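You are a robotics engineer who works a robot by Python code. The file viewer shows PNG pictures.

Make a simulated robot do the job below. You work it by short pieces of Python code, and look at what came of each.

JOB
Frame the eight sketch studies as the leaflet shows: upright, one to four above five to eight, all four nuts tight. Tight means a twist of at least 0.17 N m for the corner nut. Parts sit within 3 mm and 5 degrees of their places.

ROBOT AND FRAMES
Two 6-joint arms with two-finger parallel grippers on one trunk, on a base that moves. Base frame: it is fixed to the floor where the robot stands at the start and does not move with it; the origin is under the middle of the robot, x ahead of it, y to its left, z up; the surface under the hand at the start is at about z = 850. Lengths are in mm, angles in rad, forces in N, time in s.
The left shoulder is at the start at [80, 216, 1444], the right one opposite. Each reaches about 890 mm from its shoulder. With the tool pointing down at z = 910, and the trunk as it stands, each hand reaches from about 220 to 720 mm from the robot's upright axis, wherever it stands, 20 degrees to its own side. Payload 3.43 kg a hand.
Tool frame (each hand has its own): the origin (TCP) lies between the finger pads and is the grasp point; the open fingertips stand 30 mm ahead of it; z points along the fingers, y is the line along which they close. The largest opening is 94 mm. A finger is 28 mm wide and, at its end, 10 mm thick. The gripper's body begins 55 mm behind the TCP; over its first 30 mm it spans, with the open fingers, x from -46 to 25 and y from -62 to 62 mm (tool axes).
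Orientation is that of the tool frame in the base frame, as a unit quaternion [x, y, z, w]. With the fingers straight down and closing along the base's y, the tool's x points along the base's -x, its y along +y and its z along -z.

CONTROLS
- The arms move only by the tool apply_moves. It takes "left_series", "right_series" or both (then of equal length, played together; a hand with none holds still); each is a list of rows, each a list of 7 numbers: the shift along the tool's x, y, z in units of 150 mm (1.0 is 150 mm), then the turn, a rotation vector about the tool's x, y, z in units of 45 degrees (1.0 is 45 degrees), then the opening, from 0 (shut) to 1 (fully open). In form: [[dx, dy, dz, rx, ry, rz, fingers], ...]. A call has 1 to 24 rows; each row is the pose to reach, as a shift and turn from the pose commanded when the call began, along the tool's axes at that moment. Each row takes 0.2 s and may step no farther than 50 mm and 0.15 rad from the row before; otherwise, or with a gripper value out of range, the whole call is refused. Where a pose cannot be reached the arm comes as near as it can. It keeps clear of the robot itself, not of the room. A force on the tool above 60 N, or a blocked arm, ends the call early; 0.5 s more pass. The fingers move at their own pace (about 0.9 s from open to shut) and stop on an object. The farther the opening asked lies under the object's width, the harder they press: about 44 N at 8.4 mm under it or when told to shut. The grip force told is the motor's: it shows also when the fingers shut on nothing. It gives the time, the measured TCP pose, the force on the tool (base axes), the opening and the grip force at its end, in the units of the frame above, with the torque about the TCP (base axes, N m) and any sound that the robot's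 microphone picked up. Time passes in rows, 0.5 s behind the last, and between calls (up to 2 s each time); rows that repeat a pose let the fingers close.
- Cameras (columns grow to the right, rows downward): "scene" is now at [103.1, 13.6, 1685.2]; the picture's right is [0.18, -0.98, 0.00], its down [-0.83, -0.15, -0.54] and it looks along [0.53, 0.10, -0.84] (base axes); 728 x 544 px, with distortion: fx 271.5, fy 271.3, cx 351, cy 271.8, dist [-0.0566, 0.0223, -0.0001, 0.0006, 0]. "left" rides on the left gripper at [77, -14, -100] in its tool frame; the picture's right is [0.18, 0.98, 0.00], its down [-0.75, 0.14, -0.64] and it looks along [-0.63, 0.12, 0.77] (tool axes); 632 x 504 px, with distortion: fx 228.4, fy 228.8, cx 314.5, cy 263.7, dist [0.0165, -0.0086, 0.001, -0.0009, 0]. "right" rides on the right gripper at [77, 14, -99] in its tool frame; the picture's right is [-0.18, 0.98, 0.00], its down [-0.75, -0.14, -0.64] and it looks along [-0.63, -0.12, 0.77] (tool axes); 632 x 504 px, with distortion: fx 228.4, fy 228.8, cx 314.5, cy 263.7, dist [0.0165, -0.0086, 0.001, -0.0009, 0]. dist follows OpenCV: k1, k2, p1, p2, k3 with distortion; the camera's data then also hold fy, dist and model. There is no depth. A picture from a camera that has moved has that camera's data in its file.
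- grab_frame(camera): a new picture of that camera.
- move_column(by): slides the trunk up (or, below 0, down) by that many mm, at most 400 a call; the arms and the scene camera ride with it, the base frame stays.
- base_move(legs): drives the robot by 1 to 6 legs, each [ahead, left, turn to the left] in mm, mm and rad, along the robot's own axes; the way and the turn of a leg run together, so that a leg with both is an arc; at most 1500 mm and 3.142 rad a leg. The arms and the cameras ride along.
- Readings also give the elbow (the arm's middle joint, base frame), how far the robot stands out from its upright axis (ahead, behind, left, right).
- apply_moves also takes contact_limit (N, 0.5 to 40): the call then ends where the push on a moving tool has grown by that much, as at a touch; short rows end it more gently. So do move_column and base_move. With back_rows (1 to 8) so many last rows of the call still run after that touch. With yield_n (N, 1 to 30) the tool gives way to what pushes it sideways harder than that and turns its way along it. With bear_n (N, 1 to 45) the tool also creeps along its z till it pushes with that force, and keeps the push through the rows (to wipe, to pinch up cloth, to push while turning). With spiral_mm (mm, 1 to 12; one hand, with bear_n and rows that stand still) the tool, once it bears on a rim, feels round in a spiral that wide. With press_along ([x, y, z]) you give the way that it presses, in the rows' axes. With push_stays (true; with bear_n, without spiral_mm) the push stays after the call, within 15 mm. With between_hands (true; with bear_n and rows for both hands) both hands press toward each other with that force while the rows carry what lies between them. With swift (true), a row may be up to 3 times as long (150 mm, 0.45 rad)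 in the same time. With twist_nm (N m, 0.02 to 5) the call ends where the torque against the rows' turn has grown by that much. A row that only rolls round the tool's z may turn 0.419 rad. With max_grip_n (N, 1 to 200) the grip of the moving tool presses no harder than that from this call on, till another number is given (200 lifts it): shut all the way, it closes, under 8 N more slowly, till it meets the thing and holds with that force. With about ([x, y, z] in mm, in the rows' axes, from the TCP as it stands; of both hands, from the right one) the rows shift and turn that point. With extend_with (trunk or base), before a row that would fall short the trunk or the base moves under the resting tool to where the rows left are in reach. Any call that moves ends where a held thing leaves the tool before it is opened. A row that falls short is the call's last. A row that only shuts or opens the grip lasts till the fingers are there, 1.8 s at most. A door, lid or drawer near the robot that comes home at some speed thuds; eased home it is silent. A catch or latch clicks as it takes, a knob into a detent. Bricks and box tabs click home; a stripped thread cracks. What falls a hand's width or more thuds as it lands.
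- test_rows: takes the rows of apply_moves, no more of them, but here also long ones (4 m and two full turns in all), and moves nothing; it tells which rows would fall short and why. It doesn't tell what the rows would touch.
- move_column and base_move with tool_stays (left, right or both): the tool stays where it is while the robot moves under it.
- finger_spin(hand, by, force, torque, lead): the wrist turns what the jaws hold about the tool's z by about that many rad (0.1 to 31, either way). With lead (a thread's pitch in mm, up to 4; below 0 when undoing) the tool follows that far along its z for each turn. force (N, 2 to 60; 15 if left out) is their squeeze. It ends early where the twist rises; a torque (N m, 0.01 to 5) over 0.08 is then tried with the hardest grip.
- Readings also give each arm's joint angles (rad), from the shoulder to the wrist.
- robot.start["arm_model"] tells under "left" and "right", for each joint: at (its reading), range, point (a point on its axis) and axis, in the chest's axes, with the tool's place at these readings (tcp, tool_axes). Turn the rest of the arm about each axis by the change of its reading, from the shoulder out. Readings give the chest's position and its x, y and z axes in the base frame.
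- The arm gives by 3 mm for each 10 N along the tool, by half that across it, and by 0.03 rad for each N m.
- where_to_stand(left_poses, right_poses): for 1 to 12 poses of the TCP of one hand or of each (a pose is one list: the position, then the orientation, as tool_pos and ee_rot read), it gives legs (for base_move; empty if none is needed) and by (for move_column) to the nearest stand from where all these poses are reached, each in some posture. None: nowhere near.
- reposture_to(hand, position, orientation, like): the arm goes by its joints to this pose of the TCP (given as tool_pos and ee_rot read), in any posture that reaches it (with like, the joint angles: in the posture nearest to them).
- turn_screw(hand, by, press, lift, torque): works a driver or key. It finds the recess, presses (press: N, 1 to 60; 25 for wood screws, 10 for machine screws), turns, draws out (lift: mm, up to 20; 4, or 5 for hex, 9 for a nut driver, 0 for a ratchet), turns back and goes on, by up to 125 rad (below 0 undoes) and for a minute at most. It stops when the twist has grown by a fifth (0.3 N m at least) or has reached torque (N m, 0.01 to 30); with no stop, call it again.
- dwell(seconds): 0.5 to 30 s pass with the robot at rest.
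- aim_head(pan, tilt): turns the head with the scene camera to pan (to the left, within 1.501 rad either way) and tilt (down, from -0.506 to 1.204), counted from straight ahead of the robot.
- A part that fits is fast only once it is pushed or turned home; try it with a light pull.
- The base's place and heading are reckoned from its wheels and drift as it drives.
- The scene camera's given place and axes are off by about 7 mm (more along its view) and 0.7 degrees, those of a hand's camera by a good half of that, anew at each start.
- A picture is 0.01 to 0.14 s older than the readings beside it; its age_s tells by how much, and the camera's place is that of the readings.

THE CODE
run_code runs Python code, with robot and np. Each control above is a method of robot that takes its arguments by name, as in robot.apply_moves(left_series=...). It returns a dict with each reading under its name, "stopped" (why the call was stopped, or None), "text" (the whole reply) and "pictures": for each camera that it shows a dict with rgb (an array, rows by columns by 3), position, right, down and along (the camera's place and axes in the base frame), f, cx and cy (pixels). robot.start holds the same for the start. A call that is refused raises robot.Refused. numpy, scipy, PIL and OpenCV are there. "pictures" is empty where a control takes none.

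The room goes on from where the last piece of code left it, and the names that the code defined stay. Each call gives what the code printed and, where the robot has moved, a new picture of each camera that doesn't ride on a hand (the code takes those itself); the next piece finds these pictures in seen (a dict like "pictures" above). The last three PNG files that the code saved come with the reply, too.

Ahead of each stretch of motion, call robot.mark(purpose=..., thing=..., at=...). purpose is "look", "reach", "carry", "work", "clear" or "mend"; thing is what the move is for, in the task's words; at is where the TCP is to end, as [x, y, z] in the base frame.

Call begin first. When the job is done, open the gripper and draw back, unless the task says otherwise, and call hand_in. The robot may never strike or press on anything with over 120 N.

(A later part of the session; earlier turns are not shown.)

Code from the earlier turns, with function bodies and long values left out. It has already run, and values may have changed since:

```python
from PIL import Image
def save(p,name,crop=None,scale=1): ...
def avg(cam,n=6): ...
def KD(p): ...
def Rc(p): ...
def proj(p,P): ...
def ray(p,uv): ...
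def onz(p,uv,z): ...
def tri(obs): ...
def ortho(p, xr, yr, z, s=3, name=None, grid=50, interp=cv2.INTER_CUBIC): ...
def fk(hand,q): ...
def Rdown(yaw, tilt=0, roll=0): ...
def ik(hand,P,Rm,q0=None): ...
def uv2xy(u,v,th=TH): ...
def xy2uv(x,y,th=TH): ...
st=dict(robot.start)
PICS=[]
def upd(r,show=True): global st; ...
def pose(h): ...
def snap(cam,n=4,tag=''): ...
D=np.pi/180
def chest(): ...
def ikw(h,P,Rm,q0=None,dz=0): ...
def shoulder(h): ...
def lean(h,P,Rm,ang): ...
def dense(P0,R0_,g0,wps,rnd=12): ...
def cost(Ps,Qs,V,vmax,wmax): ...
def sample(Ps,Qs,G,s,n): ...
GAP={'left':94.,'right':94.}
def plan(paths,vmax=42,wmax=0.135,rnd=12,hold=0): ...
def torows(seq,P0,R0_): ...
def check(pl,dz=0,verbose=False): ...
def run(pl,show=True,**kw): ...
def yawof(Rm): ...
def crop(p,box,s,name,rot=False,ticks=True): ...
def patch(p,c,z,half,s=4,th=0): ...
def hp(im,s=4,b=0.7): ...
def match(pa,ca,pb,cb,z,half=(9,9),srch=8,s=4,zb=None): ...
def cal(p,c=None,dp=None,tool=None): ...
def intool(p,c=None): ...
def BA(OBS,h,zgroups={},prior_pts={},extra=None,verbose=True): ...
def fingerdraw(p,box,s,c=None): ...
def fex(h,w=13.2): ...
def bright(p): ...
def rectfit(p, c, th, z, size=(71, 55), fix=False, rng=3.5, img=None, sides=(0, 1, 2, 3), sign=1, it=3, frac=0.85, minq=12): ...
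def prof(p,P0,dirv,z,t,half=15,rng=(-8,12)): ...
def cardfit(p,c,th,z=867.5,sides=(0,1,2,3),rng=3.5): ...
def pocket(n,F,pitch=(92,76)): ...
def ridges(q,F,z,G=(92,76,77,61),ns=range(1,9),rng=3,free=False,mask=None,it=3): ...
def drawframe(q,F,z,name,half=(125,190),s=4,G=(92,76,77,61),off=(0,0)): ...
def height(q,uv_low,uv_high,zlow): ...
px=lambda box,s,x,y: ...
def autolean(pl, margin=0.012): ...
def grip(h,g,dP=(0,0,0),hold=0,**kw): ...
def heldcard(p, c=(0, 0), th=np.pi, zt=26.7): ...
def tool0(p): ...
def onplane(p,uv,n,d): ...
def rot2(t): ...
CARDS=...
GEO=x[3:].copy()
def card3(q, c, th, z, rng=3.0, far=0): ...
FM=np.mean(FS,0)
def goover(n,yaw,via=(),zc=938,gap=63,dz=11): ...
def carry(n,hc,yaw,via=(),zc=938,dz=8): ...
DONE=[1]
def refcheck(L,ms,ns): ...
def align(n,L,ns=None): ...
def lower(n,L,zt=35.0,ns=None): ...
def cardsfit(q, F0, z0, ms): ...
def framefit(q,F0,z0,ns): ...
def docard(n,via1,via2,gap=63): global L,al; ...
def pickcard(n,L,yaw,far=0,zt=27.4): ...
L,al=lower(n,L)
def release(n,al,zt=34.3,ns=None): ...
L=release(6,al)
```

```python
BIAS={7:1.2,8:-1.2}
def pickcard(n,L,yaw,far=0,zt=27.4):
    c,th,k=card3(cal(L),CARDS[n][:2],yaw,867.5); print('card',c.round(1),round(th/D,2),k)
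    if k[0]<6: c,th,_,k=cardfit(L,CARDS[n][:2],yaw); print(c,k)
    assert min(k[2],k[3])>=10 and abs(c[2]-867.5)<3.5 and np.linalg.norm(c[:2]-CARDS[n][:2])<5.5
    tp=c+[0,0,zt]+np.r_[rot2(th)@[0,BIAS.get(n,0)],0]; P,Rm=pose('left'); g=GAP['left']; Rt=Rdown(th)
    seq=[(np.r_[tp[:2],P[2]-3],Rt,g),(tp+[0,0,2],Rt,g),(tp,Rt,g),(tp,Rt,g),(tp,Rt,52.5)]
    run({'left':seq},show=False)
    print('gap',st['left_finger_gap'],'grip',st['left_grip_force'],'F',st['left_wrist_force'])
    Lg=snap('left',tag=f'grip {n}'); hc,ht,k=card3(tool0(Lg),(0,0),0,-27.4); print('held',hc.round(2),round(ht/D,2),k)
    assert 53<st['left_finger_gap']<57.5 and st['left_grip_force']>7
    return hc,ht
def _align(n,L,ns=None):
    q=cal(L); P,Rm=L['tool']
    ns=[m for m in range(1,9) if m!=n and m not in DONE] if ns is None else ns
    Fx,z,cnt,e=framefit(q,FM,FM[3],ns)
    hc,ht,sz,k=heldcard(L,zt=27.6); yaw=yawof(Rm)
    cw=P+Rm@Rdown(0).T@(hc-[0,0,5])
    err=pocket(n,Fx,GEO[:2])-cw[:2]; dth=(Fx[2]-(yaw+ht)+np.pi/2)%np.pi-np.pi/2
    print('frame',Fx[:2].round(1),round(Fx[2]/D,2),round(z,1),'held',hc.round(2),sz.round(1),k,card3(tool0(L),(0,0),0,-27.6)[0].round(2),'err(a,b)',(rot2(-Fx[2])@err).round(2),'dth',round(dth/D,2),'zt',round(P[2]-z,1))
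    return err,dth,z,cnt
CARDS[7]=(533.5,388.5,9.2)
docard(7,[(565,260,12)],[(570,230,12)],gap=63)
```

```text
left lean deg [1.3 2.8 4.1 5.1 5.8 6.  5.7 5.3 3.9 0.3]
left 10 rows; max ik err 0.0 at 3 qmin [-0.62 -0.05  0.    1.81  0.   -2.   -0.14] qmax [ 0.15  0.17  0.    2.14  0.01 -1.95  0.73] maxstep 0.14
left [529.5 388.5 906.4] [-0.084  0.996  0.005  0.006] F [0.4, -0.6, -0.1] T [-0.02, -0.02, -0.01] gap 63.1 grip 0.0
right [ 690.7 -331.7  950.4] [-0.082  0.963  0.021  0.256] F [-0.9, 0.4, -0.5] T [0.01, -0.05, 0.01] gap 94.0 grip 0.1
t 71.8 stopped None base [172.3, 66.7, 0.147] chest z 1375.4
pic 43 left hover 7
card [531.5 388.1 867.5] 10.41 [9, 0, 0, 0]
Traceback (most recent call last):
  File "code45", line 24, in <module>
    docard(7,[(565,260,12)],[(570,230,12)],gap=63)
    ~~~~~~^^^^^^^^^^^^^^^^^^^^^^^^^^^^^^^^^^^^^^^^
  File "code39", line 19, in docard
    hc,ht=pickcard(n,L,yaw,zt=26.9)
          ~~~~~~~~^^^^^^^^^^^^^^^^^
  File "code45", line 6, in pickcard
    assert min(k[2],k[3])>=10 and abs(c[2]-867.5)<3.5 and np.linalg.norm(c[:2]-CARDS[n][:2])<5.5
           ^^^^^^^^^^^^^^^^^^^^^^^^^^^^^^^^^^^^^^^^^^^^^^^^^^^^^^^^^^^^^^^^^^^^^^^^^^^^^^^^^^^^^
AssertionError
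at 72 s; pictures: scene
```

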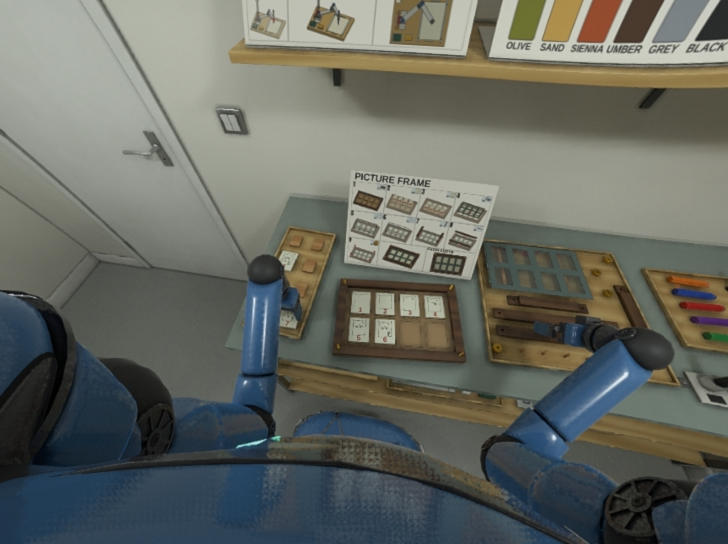

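```python
print(cardfit(L,CARDS[7][:2],9.2*D,rng=6))
ortho(cal(L),(470,600),(330,450),867.5,8,'r.png',grid=10);
```

```text
(array([532.647744  , 383.98462921, 867.03341022]), np.float64(0.17844374643999686), array([71.96134569, 55.63718175]), [10, 21, 21, 19])
at 72 s; pictures: r.png
```

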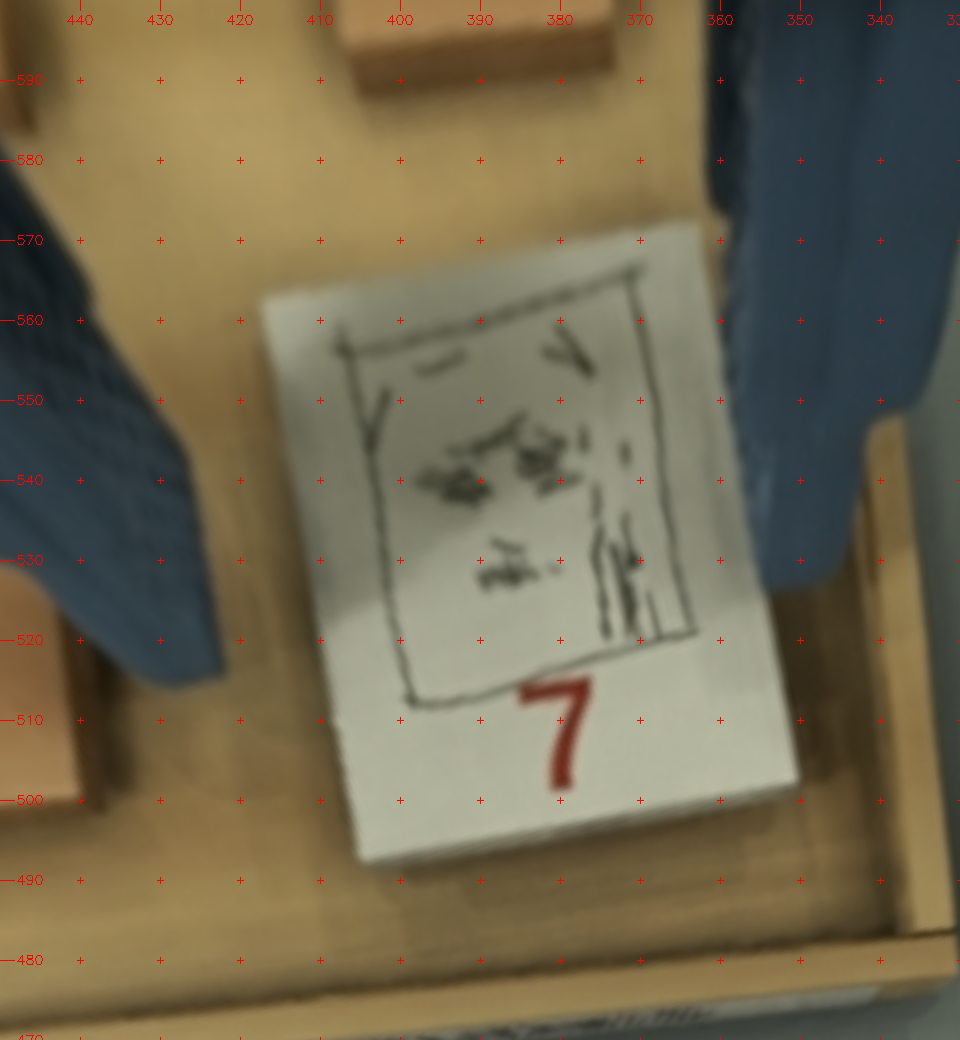

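```python
CARDS[7]=(532.6,384.0,10.2); n=7
hc,ht=pickcard(n,L,10.2*D,zt=26.9)
L=carry(n,hc,FM[2],via=[(570,230,12)])
L,al=lower(n,L)
if np.abs(rot2(-FM[2])@al[0]).max()<1.5: L=release(n,al)
save(L,'l.png',None,2)
```

```text
card [532.8 384.  866.9] 10.21 [10, 0, 21, 20]
gap 55.2 grip 13.1 F [-0.3, -0.2, -0.3]
pic 44 left grip 7
held [ -0.14   0.22 -26.56] -0.32 [11, 0, 13, 21]
left lean deg [3.4 4.8 5.6 5.8 5.9 5.6 4.5 3.1 1.7 0.2 0.  0. ]
left 12 rows; max ik err 0.0 at 6 qmin [-0.73 -0.06  0.    1.58  0.   -2.   -0.12] qmax [ 0.15  0.32  0.    2.14  0.   -1.89  0.85] maxstep 0.13
left [601.3  33.6 903.8] [-0.13   0.992  0.     0.   ] F [-0.2, 0.4, -0.4] T [-0.01, -0.04, 0.0] gap 55.1 grip 12.5
right [ 690.6 -331.2  950.6] [-0.082  0.963  0.021  0.256] F [0.5, 0.1, 0.0] T [-0.01, 0.02, 0.0] gap 94.0 grip 0.0
t 76.1 stopped None base [172.3, 66.8, 0.147] chest z 1375.4
pic 45 left over pocket 7
   fits [[632.24, 78.36, 0.26, 862.43, 1.33]] [1, 3, 5, 6]
frame [632.2  78.4] 15.08 862.4 held [  0.04   0.3  -27.2 ] [71.6 56. ] [9, 21, 21, 12] [ -0.82   0.21 -26.44] err(a,b) [-1.96 -1.78] dth 0.49 zt 41.4
F [-0.3, -1.3, -0.4] [-0.01, -0.01, 0.02]
pic 46 left low 7
   fits [[632.92, 80.31, 0.26, 861.45, 1.33]] [1, 3, 5, 6]
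frame [632.9  80.3] 15.09 861.5 held [ -0.06   0.16 -26.32] [71.9 55.7] [21, 21, 21, 14] [ -0.04   0.15 -26.34] err(a,b) [0.81 0.31] dth 0.07 zt 36.2
F [0.2, 0.5, -0.5] gap 61.0
pic 47 left released 7
   fits [[632.83, 81.15, 0.26, 861.98, 1.33]] [1, 3, 5, 6]
seated? top over ridge 0.89 offset(a,b) [-0.23 -0.15] dth -0.25 [21, 0, 21, 21] 4-edge 0.69 [71.82 55.78]
at 78 s; pictures: scene, l.png
```

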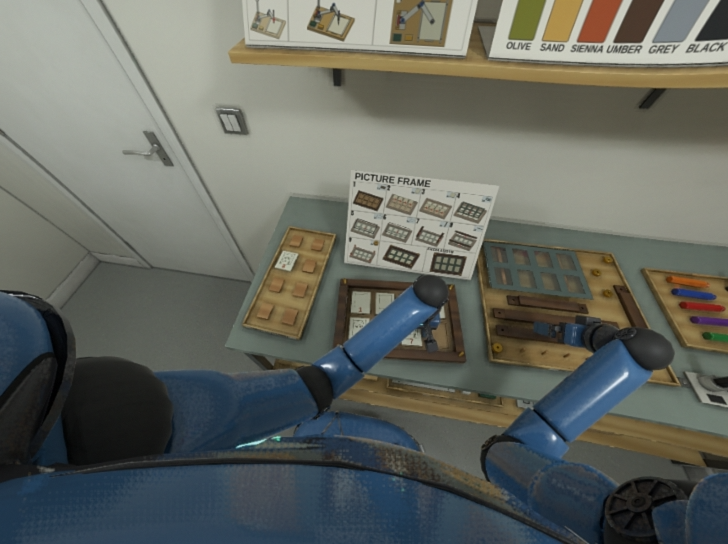

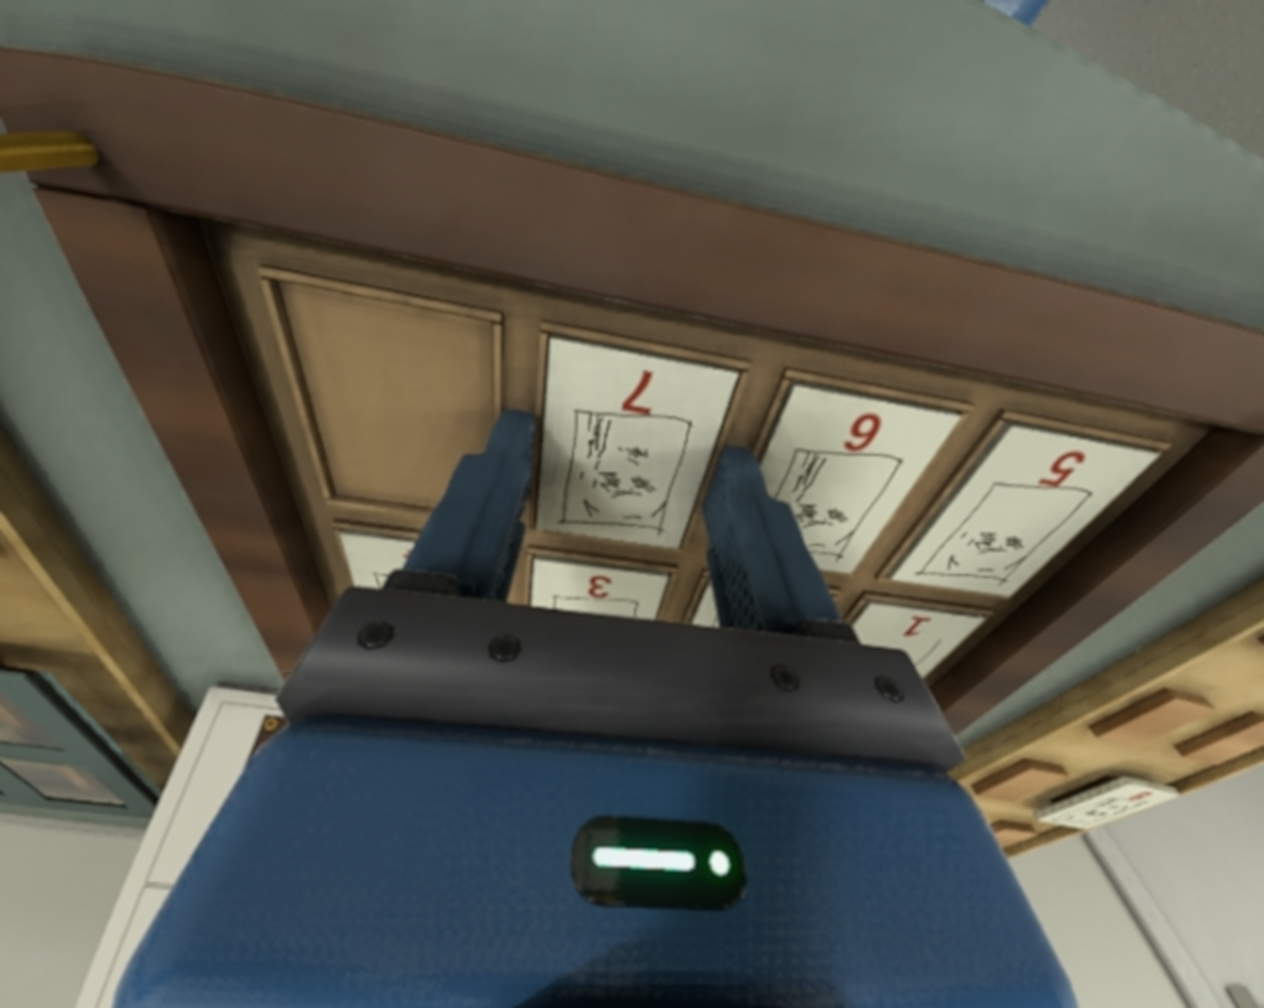

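```python
n=8; CARDS[8]=(711,484,3.6)
L=goover(8,3.6*D,via=[(640,300,10)],gap=63)
c,th,sz,k=cardfit(L,CARDS[8][:2],3.6*D,rng=5.5); print(c,th/D,sz,k); assert abs(sz[1]-55.7)<1 and min(k[2:])>10
CARDS[8]=(c[0],c[1],th/D)
hc,ht=pickcard(n,L,th,zt=27.0)
L=carry(n,hc,FM[2],via=[(640,300,10)])
L,al=lower(n,L)
if np.abs(rot2(-FM[2])@al[0]).max()<1.5: L=release(n,al)
save(L,'l.png',None,2)
```

```text
left lean deg [0.  0.  0.6 1.5 2.2 2.6 2.8 2.5 1.1 0.  0.  0.  0.  0. ]
left 14 rows; max ik err 0.0 at 5 qmin [-0.73  0.2   0.    1.26  0.   -2.   -0.31] qmax [ 0.23  0.52  0.    1.85  0.   -1.78  0.86] maxstep 0.12
left [710.2 483.4 906.8] [-0.033  0.999  0.002  0.001] F [-0.7, -0.4, 0.0] T [0.02, -0.01, 0.01] gap 63.4 grip 0.1
right [ 690.5 -331.8  950.4] [-0.082  0.963  0.021  0.257] F [0.1, -0.4, 0.3] T [-0.02, 0.01, -0.02] gap 94.0 grip 0.1
t 81.2 stopped None base [172.3, 66.7, 0.147] chest z 1375.4
pic 48 left hover 8
[711.69429144 483.81132861 867.9003361 ] 4.008412715753709 [71.92416707 55.67701132] [17, 21, 21, 21]
card [711.8 483.8 867.8] 3.96 [17, 0, 21, 21]
gap 55.3 grip 13.1 F [0.0, -0.3, 0.6]
pic 49 left grip 8
held [ -0.2    0.2  -27.81] -0.65 [8, 0, 21, 21]
left lean deg [0.  0.  0.  0.  0.5 2.  2.6 2.3 1.7 0.9 0.  0.  0.  0.  0.  0. ]
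left 16 rows; max ik err 0.0 at 6 qmin [-0.83  0.21  0.    1.27 -0.   -2.   -0.3 ] qmax [ 0.22  0.52  0.    1.83  0.   -1.79  0.94] maxstep 0.13
left [620.9 -34.6 906.4] [-0.129  0.992 -0.004  0.   ] F [0.5, 0.8, 0.1] T [-0.03, 0.02, -0.01] gap 55.3 grip 13.0
right [ 690.8 -331.3  950.5] [-0.082  0.963  0.021  0.256] F [-0.1, -0.8, 0.6] T [0.01, -0.01, 0.02] gap 94.0 grip 0.1
t 86.1 stopped None base [172.3, 66.7, 0.147] chest z 1375.4
pic 50 left over pocket 8
   fits [[633.14, 78.47, 0.26, 860.98, 1.67]] [1, 2, 5, 6, 7]
frame [633.1  78.5] 14.92 861.0 held [ -0.15   0.16 -27.6 ] [71.6 55.8] [2, 21, 21, 13] [ -0.5    0.13 -27.4 ] err(a,b) [-2.32 -3.73] dth 0.7 zt 45.4
F [-0.5, 0.7, -0.3] [-0.03, 0.03, 0.02]
pic 51 left low 8
   fits [[634.13, 80.1, 0.26, 861.0, 2.0]] [1, 2, 4, 5, 6, 7]
frame [634.1  80.1] 14.95 861.0 held [  0.07   0.2  -27.84] [71.8 55.8] [21, 21, 21, 16] [ -0.11   0.19 -27.68] err(a,b) [0.17 0.06] dth -0.22 zt 35.0
F [0.8, 0.5, 0.9] gap 61.1
pic 52 left released 8
   fits [[633.68, 79.33, 0.26, 860.55, 2.0]] [1, 2, 4, 5, 6, 7]
seated? top over ridge 1.29 offset(a,b) [0.55 0.4 ] dth -0.21 [21, 0, 21, 21] 4-edge 1.3 [71.91 55.69]
at 88 s; pictures: scene, l.png
```

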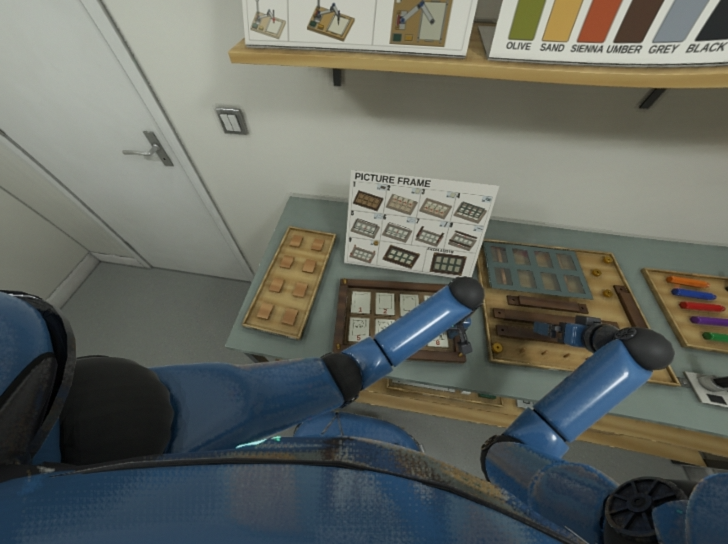

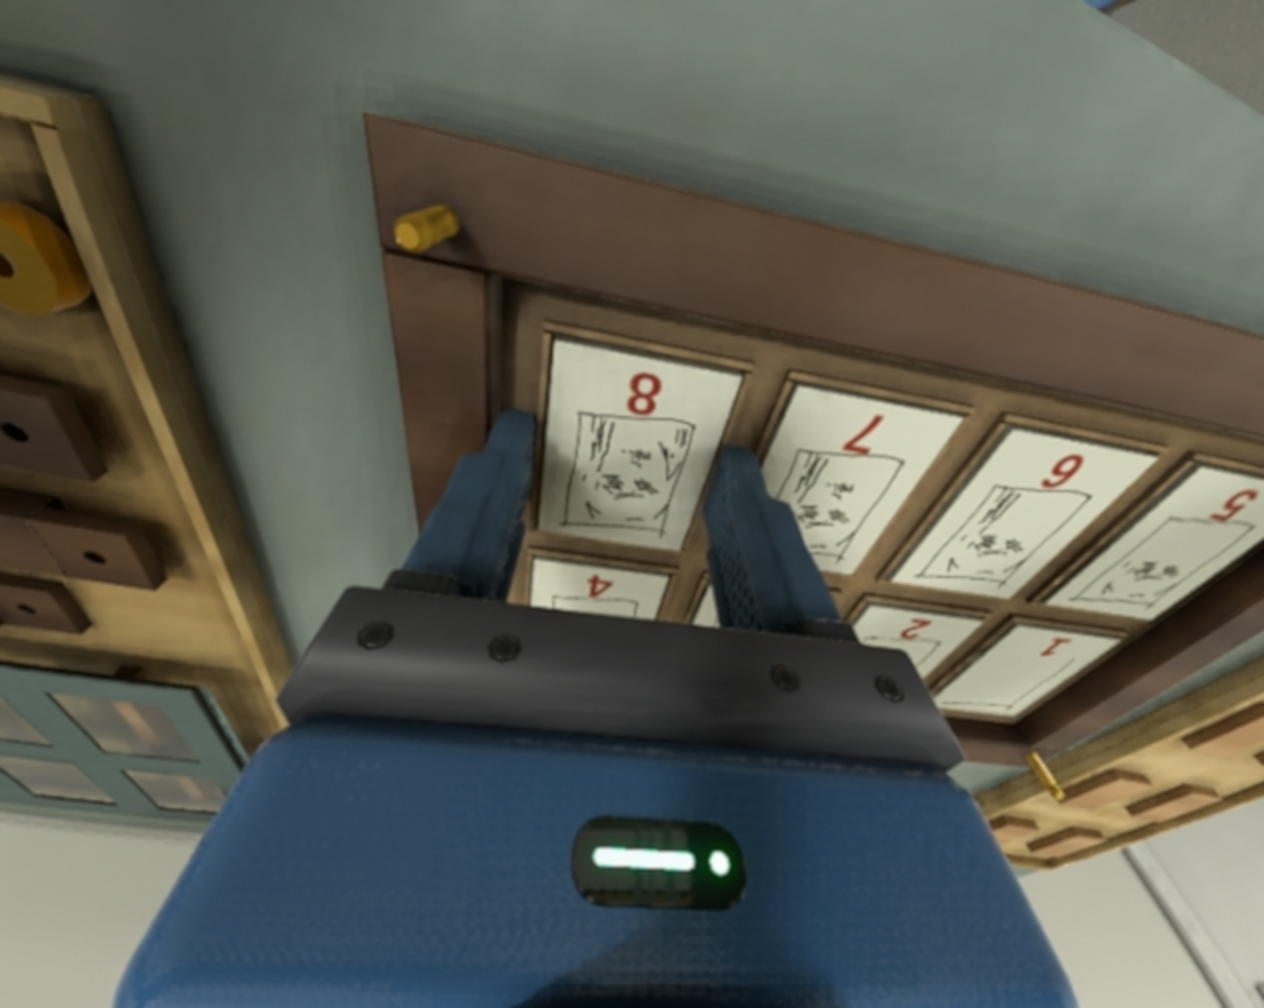

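```python
REG={}
DN=list(DONE)
for i,done in ((27,[1,2,3]),(32,[1,2,3,4]),(37,[1,2,3,4,5]),(42,[1,2,3,4,5,6]),(47,list(range(1,8))),(52,list(range(1,9))),(5,[])):
    DONE[:]=done; REG[i]=framefit(cal(PICS[i]),FM,FM[3],range(1,9))[:2]
DONE[:]=DN
def inframe(q,Fx,z):
    # picture re-expressed in frame axes (a, b, height with the ridge top at 861)
    M=np.eye(3);M[:2,:2]=rot2(-Fx[2]); r=dict(q)
    r['position']=M@(q['position']-np.r_[Fx[:2],z])+[0,0,861]
    for k in ('right','down','along'): r[k]=M@q[k]
    return r
QF={i:inframe(cal(PICS[i]),*REG[i]) for i in REG}
for i in QF: print(i,QF[i]['position'].round(1))
ims=[ortho(QF[i],(-135,-60),(-195,-120),872,8,grid=10) for i in (52,47,5)]
ims2=[ortho(QF[i],(-135,-60),(120,195),872,8,grid=10) for i in (37,42,27)]
Image.fromarray(np.vstack([np.hstack(ims),np.hstack(ims2)])).save('l.png')
```

```text
fits [[631.81, 79.36, 0.26, 860.47, 1.0], [631.86, 79.38, 0.26, 860.58, 1.0]] [1, 2, 3]
   fits [[634.25, 79.75, 0.26, 861.34, 1.0], [634.52, 79.55, 0.26, 861.59, 1.33]] [1, 2, 3, 4]
   fits [[631.67, 81.18, 0.26, 861.15, 1.0], [631.96, 80.99, 0.26, 861.1, 1.33]] [1, 3, 4, 5]
   fits [[632.81, 80.82, 0.26, 861.34, 1.0], [632.97, 80.71, 0.26, 861.52, 1.33]] [2, 4, 5, 6]
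   fits [[632.54, 80.88, 0.26, 862.31, 1.33]] [3, 5, 6, 7]
   fits [[633.77, 79.53, 0.26, 860.43, 2.33]] [1, 2, 4, 5, 6, 7, 8]
   fits [[632.52, 81.21, 0.26, 863.5, 1.0]] []
27 [121.8 -23.  995.4]
32 [ -36.8 -125.6  995. ]
37 [-124.    95.7  995.6]
42 [-124.9   22.9  996.3]
47 [-123.6  -50.   996. ]
52 [-123.7 -124.5  996.1]
5 [ -38.5  -57.5 1094.8]
at 88 s; pictures: l.png
```

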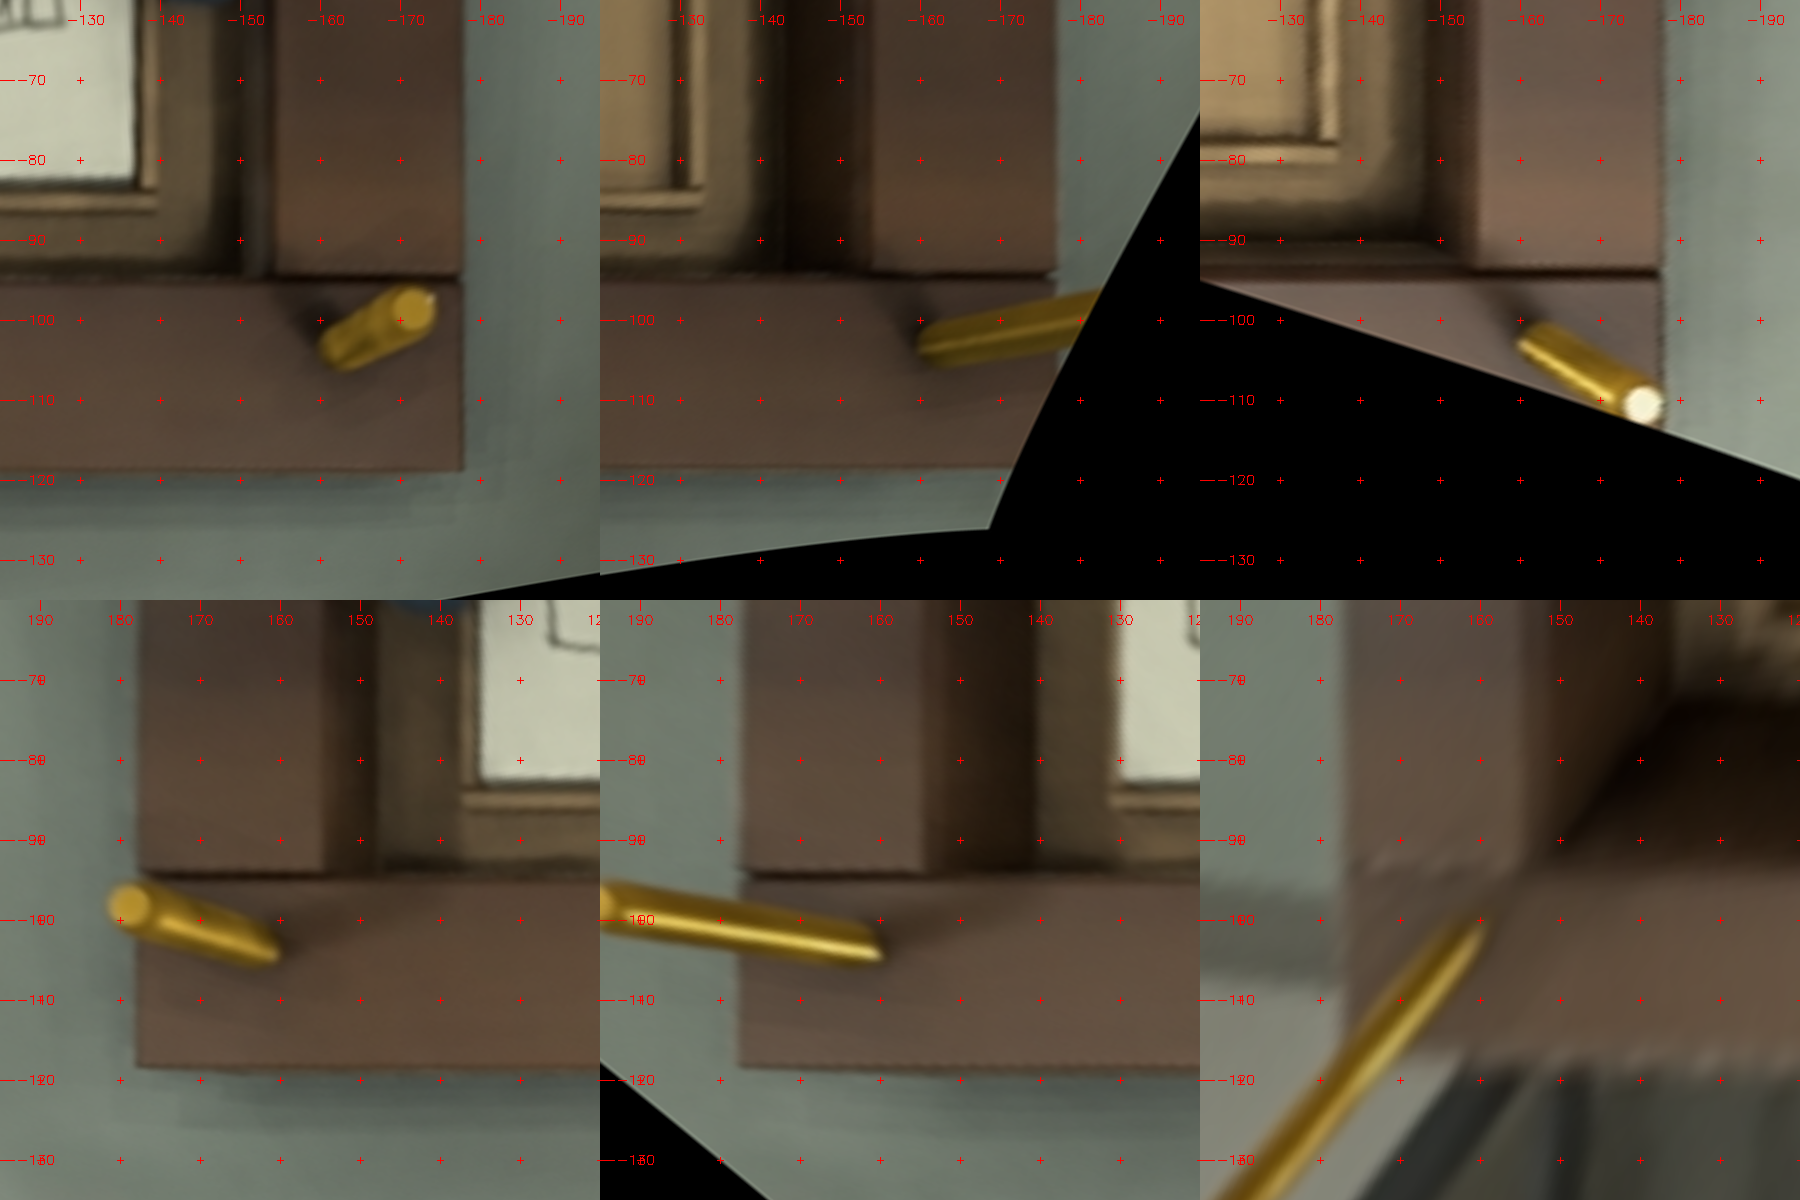

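```python
ims=[ortho(cal(PICS[i]),(780,1060),(-520,-130),878,2.4) for i in (7,5,32,52)]
Image.fromarray(np.vstack([np.hstack(ims[:2]),np.hstack(ims[2:])])).save('l.png')
crop(PICS[52],(0,310,140,420),10,'r.png',True);
```

```text
at 88 s; pictures: l.png, r.png
```

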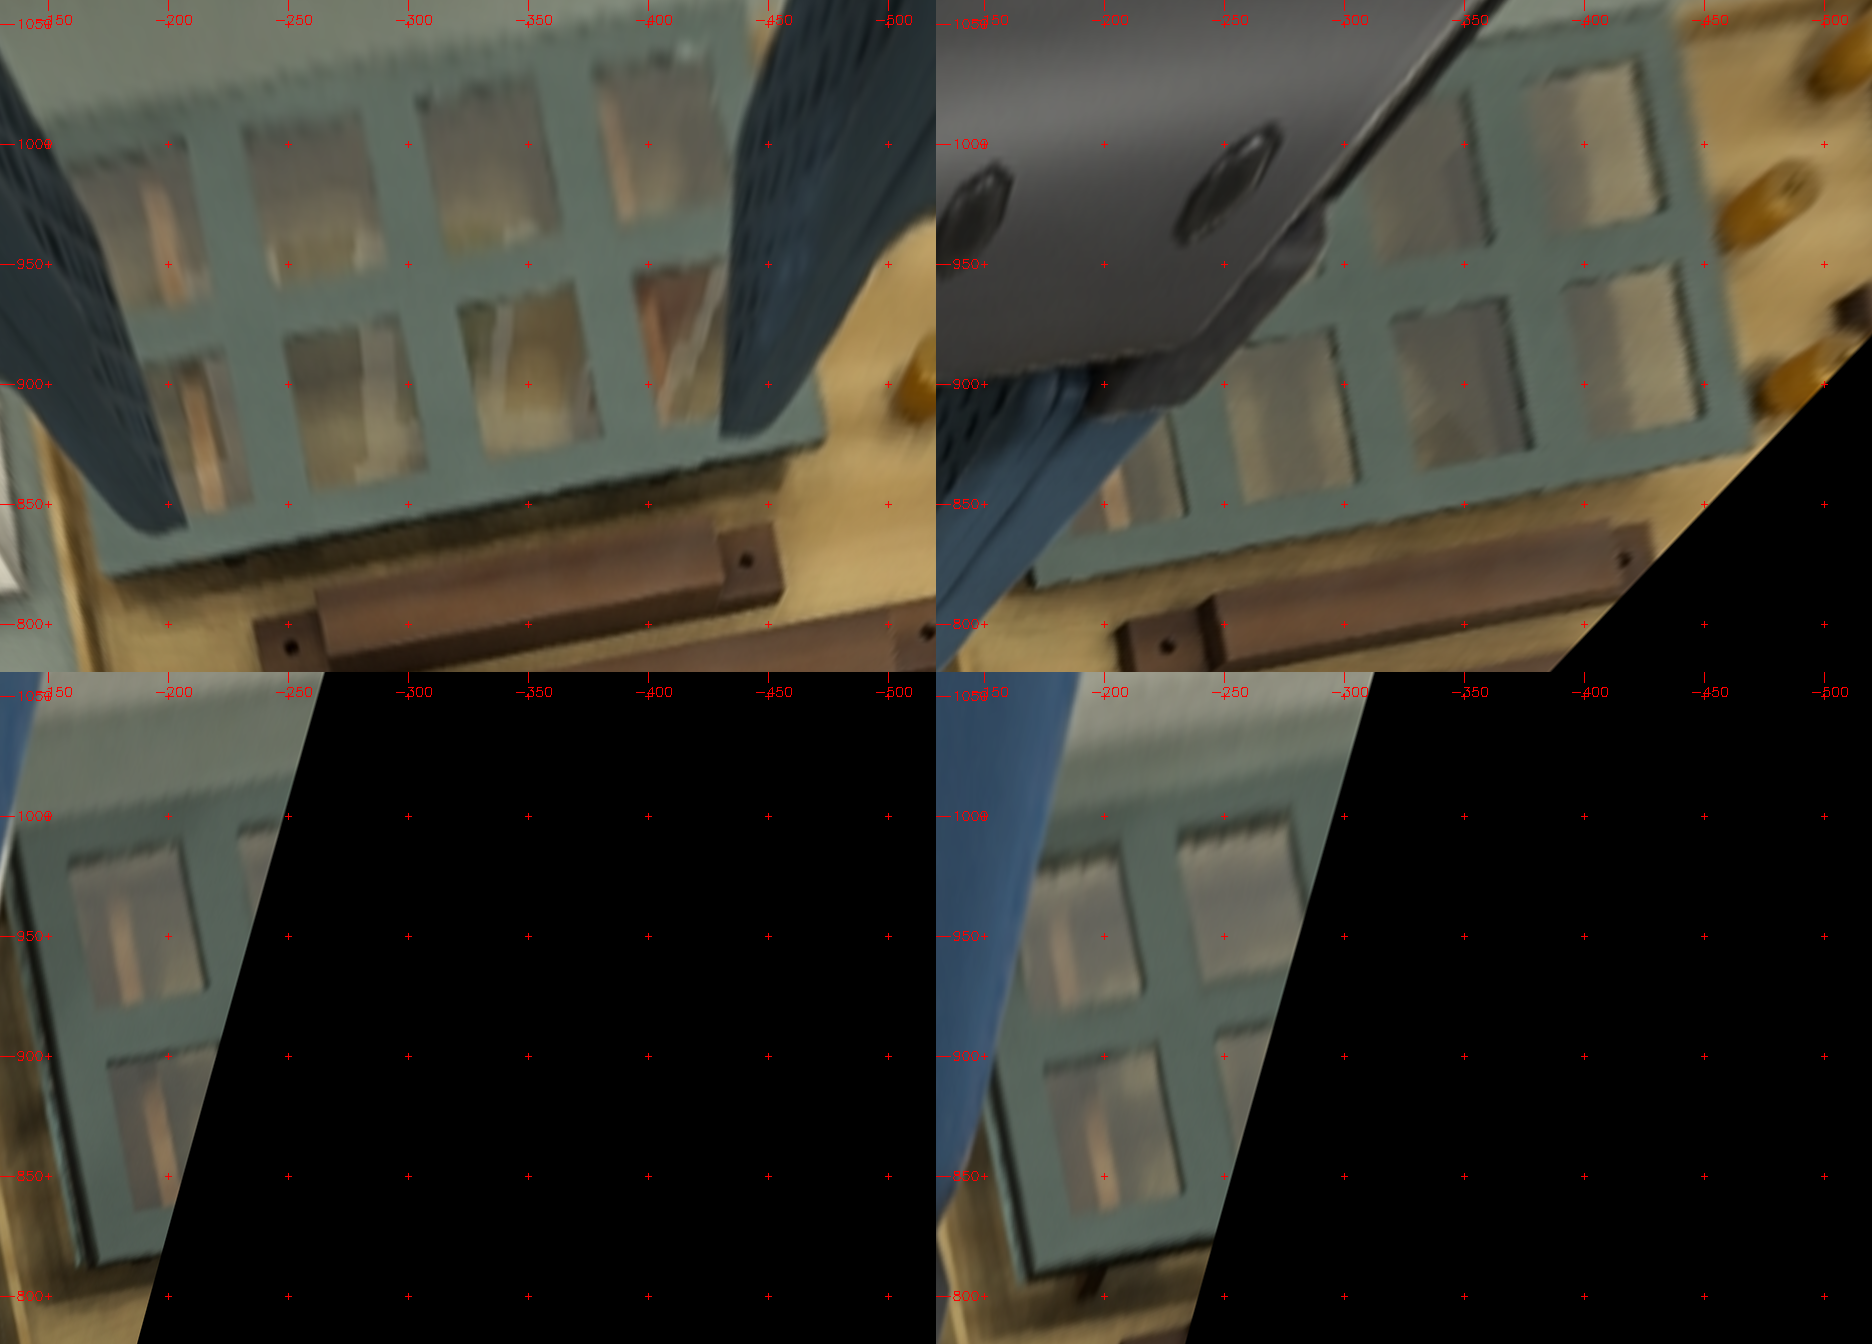

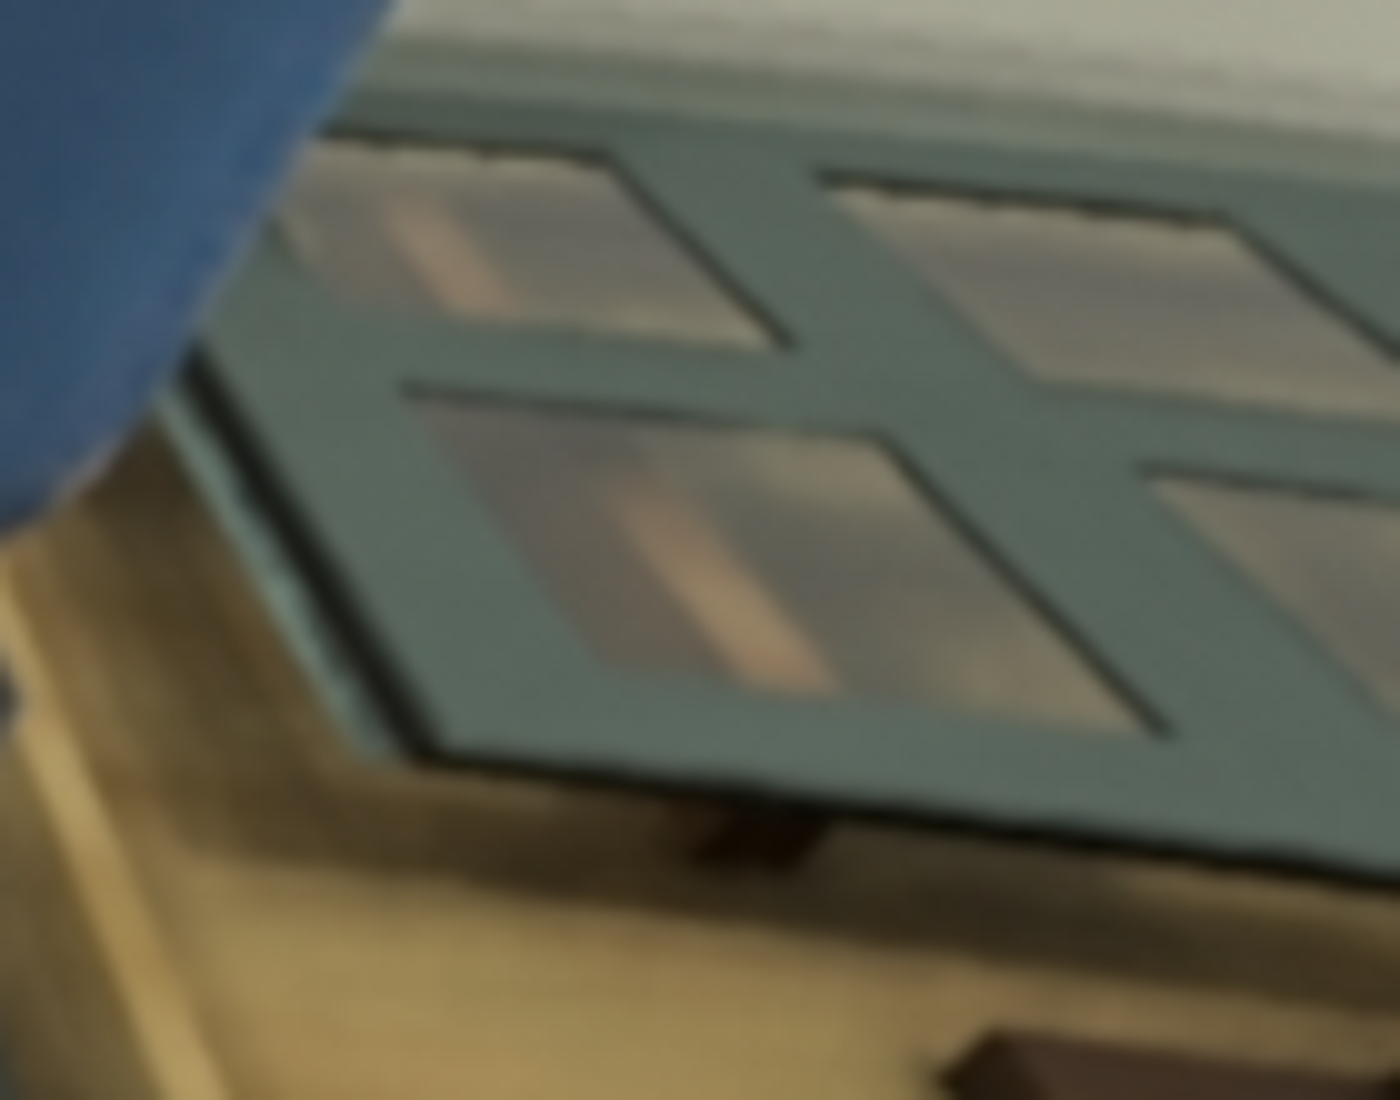

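```python
P,Rm=pose('left'); park=np.r_[uv2xy(590,440),965]
pl=autolean(plan({'left':[((P[0],P[1],935),Rm,61,.7),(np.r_[uv2xy(600,150),955],Rdown(12*D,8*D),80),(park,Rdown(9.5*D,15*D),94)]}))
if check(pl):
    robot.mark(purpose='clear',thing='sketch study 8',at=park.tolist()); run(pl)
    S=snap('scene',6,tag='cards done')
    robot.mark(purpose='reach',thing='mat',at=[*uv2xy(627,-630),950])
    r=upd(robot.base_move(legs=[[0,-190,0]])); STAND=2
    L=snap('left',tag='parked');R=snap('right',tag='after drive')
    crop(S,(320,265,480,370),8,'s.png')
    Image.fromarray(R['rgb']).rotate(180).resize((632*2,504*2),Image.BICUBIC).save('r.png')
    Image.fromarray(L['rgb']).rotate(180).resize((632*2,504*2),Image.BICUBIC).save('l.png')
```

```text
left lean deg [0.  0.  0.  0.  0.9 1.9 2.3 2.2 1.8 1.  0.1 0.  0.  0.  0.  0.  0. ]
left 17 rows; max ik err 0.0 at 3 qmin [-0.83 -0.06  0.    1.33 -0.06 -2.   -0.53] qmax [ 0.62  0.49  0.    2.24  0.16 -1.81  0.96] maxstep 0.15
left [509.7 529.8 968.5] [-0.08   0.989  0.013  0.127] F [-0.3, 0.4, -0.1] T [-0.01, 0.0, -0.02] gap 93.8 grip 0.0
right [ 690.8 -331.5  950.4] [-0.082  0.963  0.021  0.256] F [-0.3, 0.1, 0.8] T [0.02, -0.03, 0.02] gap 94.0 grip 0.1
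t 91.9 stopped None base [172.3, 66.7, 0.147] chest z 1375.4
pic 53 scene cards done
left [537.  339.6 968.5] [-0.081  0.988  0.016  0.131] F [0.7, -0.1, 0.1] T [0.02, -0.01, 0.0] gap 93.8 grip 0.1
right [ 720.  -519.9  949.3] [-0.083  0.963  0.021  0.256] F [-0.9, 0.6, 0.3] T [0.0, -0.05, 0.04] gap 94.0 grip 0.1
t 94.0 stopped None base [200.3, -122.4, 0.145] chest z 1375.9
pic 54 left parked
pic 55 right after drive
at 94 s; pictures: scene, s.png, r.png, l.png
```

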